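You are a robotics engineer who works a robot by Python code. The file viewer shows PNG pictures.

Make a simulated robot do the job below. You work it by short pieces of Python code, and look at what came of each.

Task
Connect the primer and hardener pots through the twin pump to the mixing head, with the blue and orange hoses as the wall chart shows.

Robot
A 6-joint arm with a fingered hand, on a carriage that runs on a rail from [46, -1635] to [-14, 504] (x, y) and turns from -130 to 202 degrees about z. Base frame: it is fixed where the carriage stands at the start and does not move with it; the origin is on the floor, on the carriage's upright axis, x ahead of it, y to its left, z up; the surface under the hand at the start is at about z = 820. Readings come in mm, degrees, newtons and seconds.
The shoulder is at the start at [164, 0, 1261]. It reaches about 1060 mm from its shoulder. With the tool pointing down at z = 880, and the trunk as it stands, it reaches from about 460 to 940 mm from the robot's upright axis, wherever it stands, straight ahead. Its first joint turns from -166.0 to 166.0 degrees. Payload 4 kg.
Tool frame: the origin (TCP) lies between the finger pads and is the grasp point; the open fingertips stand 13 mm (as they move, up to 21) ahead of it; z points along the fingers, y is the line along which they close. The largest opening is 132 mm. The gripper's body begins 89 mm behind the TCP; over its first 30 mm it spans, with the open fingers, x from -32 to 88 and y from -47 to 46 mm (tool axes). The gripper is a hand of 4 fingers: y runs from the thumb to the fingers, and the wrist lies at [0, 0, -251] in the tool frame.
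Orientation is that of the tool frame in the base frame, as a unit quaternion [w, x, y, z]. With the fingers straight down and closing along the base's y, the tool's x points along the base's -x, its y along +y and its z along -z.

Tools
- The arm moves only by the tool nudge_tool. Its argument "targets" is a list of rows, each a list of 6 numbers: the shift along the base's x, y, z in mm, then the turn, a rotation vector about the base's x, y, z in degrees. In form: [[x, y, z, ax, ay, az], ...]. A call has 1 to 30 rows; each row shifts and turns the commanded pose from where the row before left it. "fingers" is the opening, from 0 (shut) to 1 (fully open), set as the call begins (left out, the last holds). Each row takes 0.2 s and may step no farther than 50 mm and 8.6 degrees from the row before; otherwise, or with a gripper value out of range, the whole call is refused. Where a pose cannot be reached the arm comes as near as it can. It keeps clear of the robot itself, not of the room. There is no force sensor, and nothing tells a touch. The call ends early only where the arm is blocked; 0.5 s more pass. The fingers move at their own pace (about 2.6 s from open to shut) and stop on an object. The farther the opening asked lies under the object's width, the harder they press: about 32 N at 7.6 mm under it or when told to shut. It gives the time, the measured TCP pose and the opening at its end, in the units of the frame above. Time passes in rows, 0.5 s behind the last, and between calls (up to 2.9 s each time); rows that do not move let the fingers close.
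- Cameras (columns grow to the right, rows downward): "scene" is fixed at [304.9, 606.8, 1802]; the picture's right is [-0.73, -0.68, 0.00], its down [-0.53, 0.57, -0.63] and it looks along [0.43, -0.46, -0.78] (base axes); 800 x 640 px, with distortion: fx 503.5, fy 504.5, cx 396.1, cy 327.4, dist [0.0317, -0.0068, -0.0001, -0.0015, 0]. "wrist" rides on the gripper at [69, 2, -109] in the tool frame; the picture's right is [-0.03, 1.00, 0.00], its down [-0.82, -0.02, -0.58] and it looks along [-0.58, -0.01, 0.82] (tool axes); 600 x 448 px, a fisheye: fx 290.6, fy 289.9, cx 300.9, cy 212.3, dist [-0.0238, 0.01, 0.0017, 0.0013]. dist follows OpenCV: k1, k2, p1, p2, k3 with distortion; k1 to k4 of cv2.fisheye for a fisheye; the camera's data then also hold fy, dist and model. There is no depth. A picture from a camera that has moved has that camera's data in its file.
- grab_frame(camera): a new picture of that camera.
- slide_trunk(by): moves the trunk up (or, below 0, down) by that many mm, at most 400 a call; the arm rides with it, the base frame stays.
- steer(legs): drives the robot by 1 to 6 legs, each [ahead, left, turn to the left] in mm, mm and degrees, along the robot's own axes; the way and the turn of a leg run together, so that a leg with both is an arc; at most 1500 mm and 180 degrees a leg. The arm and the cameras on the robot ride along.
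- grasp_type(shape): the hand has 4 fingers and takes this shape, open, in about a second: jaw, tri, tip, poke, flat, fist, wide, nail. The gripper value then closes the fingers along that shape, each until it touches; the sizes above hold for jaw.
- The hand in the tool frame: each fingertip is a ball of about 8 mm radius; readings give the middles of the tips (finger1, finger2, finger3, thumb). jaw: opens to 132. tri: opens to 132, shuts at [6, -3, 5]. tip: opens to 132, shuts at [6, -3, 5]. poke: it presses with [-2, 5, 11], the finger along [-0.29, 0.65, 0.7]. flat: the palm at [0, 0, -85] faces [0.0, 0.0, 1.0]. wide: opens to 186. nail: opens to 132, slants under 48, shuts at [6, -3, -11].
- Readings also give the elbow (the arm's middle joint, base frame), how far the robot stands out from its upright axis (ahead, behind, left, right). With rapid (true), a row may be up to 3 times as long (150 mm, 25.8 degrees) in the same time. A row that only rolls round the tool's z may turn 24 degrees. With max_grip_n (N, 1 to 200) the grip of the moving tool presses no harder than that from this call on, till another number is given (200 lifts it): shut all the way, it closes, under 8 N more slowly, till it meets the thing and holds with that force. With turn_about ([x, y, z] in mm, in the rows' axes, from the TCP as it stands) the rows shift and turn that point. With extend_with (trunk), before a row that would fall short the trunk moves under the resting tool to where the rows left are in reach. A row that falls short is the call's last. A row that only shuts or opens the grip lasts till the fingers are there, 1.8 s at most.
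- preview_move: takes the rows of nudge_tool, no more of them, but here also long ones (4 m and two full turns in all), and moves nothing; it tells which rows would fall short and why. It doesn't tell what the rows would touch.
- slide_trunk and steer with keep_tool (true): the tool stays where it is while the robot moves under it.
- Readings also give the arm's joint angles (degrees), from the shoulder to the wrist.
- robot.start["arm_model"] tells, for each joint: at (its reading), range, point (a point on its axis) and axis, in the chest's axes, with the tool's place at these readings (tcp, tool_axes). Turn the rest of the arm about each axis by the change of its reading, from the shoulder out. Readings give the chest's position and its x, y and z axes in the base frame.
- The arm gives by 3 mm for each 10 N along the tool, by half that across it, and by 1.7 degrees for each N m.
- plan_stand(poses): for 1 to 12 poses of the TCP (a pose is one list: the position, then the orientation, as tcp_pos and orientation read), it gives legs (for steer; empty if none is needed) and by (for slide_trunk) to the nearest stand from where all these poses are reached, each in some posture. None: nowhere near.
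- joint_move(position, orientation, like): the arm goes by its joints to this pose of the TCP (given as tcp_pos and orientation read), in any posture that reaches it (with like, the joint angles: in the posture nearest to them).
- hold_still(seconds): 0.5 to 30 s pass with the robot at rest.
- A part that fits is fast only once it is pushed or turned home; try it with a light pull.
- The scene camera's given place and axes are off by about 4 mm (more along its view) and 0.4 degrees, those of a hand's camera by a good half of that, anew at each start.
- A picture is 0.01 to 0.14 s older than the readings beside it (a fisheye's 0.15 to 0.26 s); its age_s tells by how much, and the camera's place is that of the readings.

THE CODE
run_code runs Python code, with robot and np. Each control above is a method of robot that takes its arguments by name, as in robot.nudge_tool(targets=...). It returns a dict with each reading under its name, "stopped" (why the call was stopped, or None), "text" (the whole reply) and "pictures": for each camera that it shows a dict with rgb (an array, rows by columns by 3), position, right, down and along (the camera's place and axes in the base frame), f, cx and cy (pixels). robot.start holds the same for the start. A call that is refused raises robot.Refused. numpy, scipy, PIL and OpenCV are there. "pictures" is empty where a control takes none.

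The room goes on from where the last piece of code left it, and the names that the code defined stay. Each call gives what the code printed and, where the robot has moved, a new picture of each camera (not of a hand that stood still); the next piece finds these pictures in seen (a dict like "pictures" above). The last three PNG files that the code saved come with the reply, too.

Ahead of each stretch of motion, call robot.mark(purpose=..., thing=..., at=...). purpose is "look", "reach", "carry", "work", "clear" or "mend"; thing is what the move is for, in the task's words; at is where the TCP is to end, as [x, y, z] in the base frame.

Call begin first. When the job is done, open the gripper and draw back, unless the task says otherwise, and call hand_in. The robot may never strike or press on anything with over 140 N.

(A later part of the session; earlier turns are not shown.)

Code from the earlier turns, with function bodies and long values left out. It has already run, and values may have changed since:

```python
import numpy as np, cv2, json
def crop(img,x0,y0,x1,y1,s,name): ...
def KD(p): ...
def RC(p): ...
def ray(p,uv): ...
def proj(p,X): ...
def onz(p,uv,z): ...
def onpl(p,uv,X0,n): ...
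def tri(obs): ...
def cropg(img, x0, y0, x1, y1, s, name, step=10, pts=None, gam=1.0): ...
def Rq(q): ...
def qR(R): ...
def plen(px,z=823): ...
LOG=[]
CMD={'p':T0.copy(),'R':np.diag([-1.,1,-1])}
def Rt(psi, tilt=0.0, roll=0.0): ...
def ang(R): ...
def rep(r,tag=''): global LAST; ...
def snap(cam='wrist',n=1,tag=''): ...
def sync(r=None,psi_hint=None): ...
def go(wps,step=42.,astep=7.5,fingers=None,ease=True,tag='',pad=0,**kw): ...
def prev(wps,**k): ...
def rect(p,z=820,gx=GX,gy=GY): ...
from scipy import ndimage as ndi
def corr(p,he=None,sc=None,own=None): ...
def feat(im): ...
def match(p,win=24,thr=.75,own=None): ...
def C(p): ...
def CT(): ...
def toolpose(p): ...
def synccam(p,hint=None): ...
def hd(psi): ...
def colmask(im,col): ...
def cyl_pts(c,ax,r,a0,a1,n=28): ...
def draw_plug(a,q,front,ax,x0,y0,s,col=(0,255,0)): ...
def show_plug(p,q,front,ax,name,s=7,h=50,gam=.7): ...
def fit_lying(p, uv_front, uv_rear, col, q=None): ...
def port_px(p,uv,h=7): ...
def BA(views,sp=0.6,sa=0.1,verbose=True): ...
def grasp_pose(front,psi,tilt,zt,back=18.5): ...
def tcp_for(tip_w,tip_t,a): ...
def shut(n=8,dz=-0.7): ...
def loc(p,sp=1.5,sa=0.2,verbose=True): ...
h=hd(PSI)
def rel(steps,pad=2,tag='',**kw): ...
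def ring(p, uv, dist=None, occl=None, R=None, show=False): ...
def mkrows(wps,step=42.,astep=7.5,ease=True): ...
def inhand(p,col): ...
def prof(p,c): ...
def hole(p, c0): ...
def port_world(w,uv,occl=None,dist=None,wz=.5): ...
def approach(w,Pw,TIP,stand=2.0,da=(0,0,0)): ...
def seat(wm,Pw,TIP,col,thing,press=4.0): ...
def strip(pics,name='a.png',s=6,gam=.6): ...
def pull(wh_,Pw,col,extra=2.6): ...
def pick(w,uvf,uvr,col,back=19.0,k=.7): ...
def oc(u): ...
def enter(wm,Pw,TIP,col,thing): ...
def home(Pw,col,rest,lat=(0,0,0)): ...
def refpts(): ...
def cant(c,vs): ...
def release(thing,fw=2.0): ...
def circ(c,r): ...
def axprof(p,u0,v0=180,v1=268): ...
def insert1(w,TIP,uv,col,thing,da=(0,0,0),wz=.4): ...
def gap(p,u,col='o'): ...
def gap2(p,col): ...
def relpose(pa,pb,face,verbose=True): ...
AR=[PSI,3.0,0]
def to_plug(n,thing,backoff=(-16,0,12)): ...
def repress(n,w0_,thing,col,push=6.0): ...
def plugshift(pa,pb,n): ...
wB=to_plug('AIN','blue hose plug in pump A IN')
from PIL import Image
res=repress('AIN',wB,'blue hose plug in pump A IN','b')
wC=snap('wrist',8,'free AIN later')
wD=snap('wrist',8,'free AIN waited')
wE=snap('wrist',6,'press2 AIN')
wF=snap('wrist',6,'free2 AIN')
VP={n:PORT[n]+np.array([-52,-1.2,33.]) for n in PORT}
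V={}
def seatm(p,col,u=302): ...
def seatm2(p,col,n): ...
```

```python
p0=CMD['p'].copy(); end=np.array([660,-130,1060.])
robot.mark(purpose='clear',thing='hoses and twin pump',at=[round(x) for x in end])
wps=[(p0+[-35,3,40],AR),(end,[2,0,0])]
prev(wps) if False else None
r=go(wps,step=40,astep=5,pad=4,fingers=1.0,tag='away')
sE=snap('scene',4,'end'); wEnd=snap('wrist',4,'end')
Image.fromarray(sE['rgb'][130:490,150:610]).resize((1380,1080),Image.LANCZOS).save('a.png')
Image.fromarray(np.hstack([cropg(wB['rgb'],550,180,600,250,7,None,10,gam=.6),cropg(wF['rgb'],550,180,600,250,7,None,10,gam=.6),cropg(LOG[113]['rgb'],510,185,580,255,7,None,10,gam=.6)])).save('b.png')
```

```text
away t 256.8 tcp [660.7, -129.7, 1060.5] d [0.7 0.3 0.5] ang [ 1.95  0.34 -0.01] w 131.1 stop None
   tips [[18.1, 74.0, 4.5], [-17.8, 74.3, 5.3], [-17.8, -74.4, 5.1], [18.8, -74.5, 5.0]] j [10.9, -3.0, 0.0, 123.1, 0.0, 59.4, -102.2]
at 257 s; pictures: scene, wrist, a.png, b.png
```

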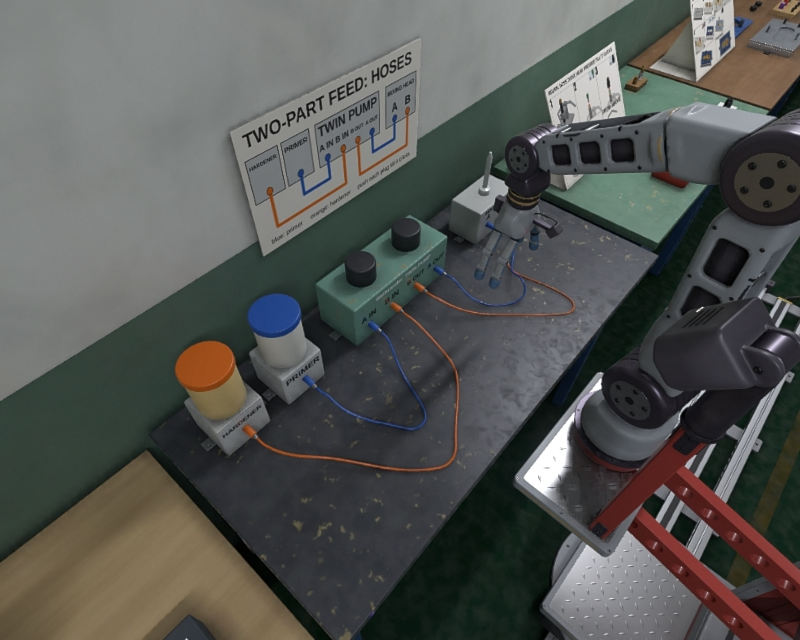

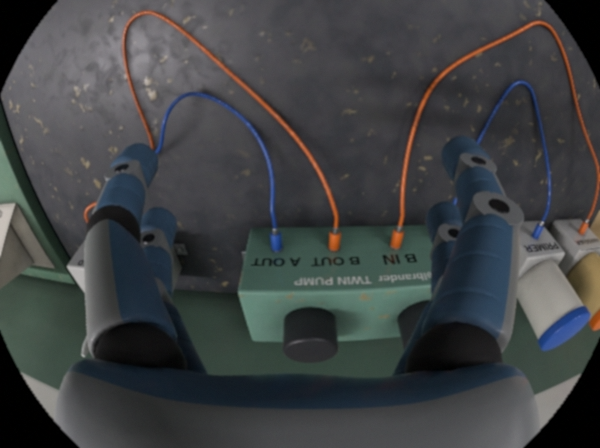

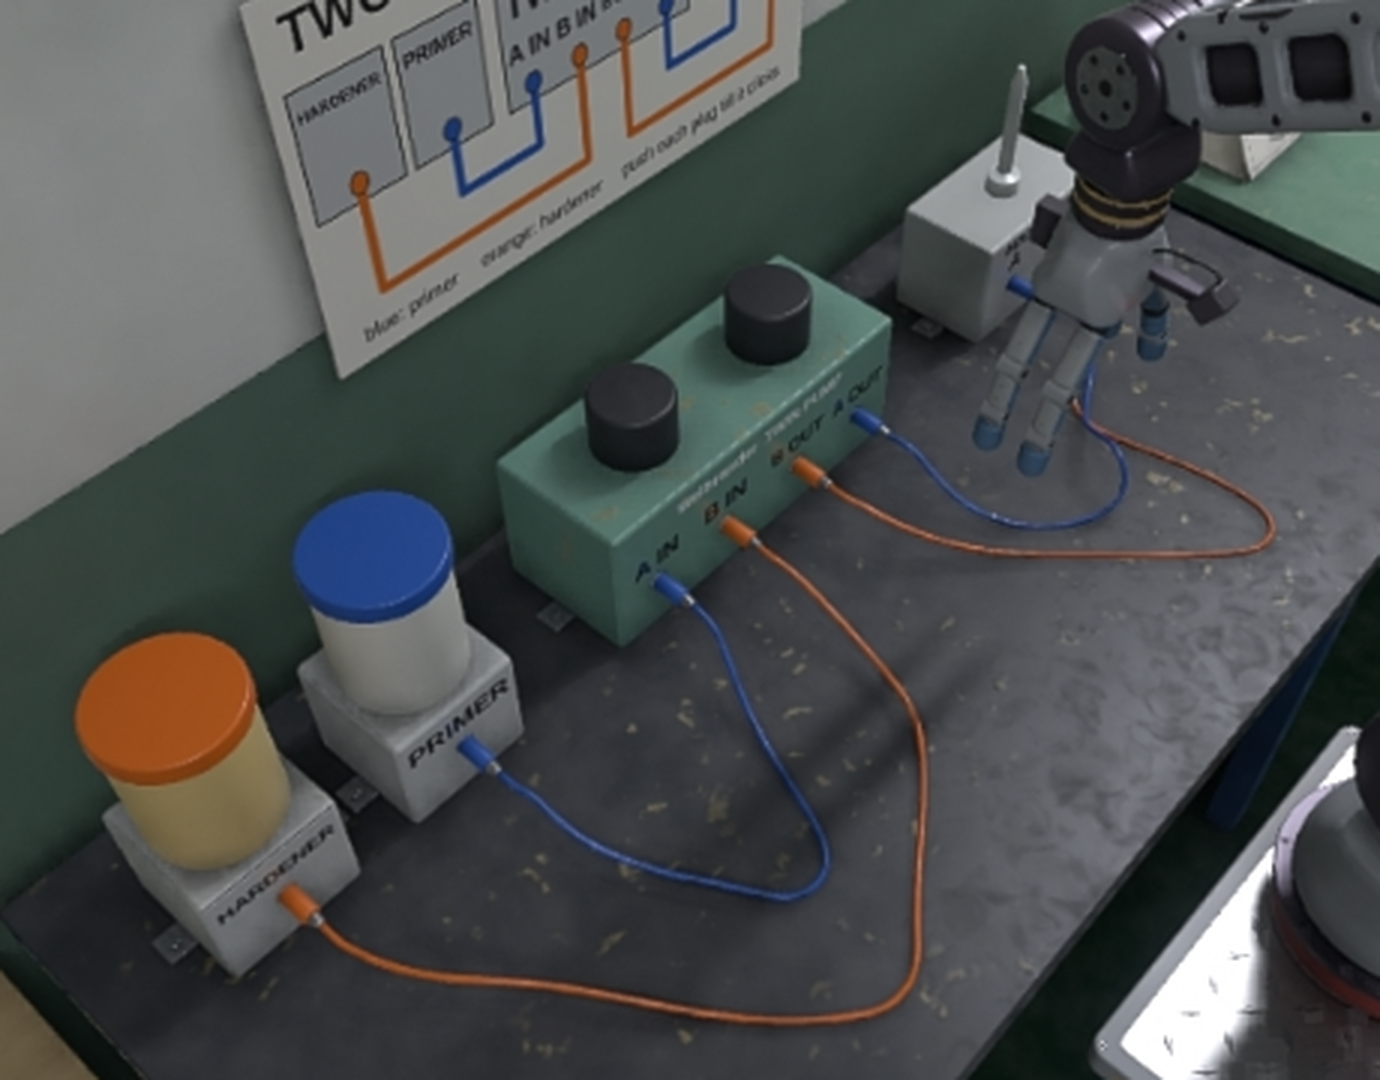

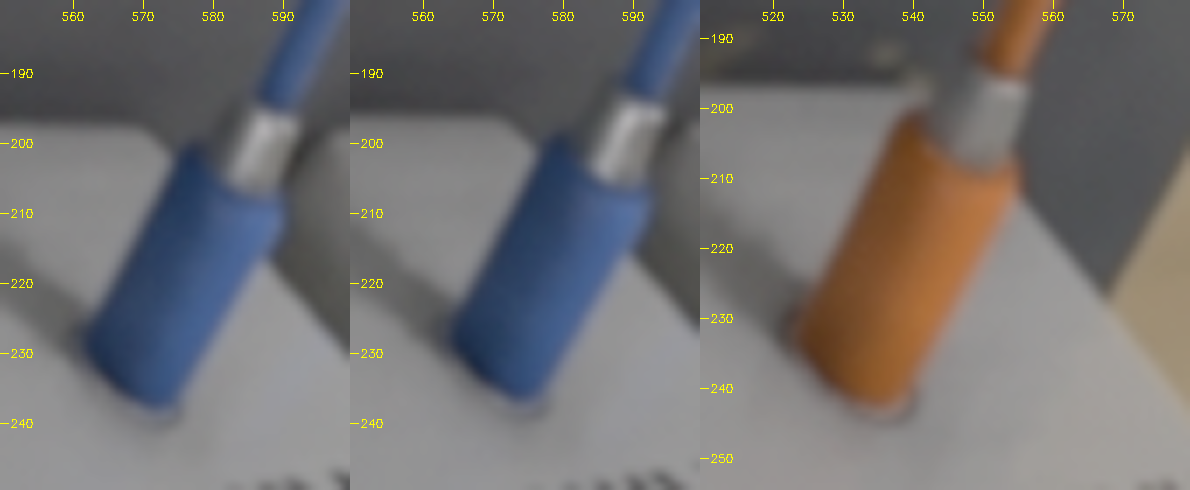

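Request:
hand_in()

```text
Handed in.
```

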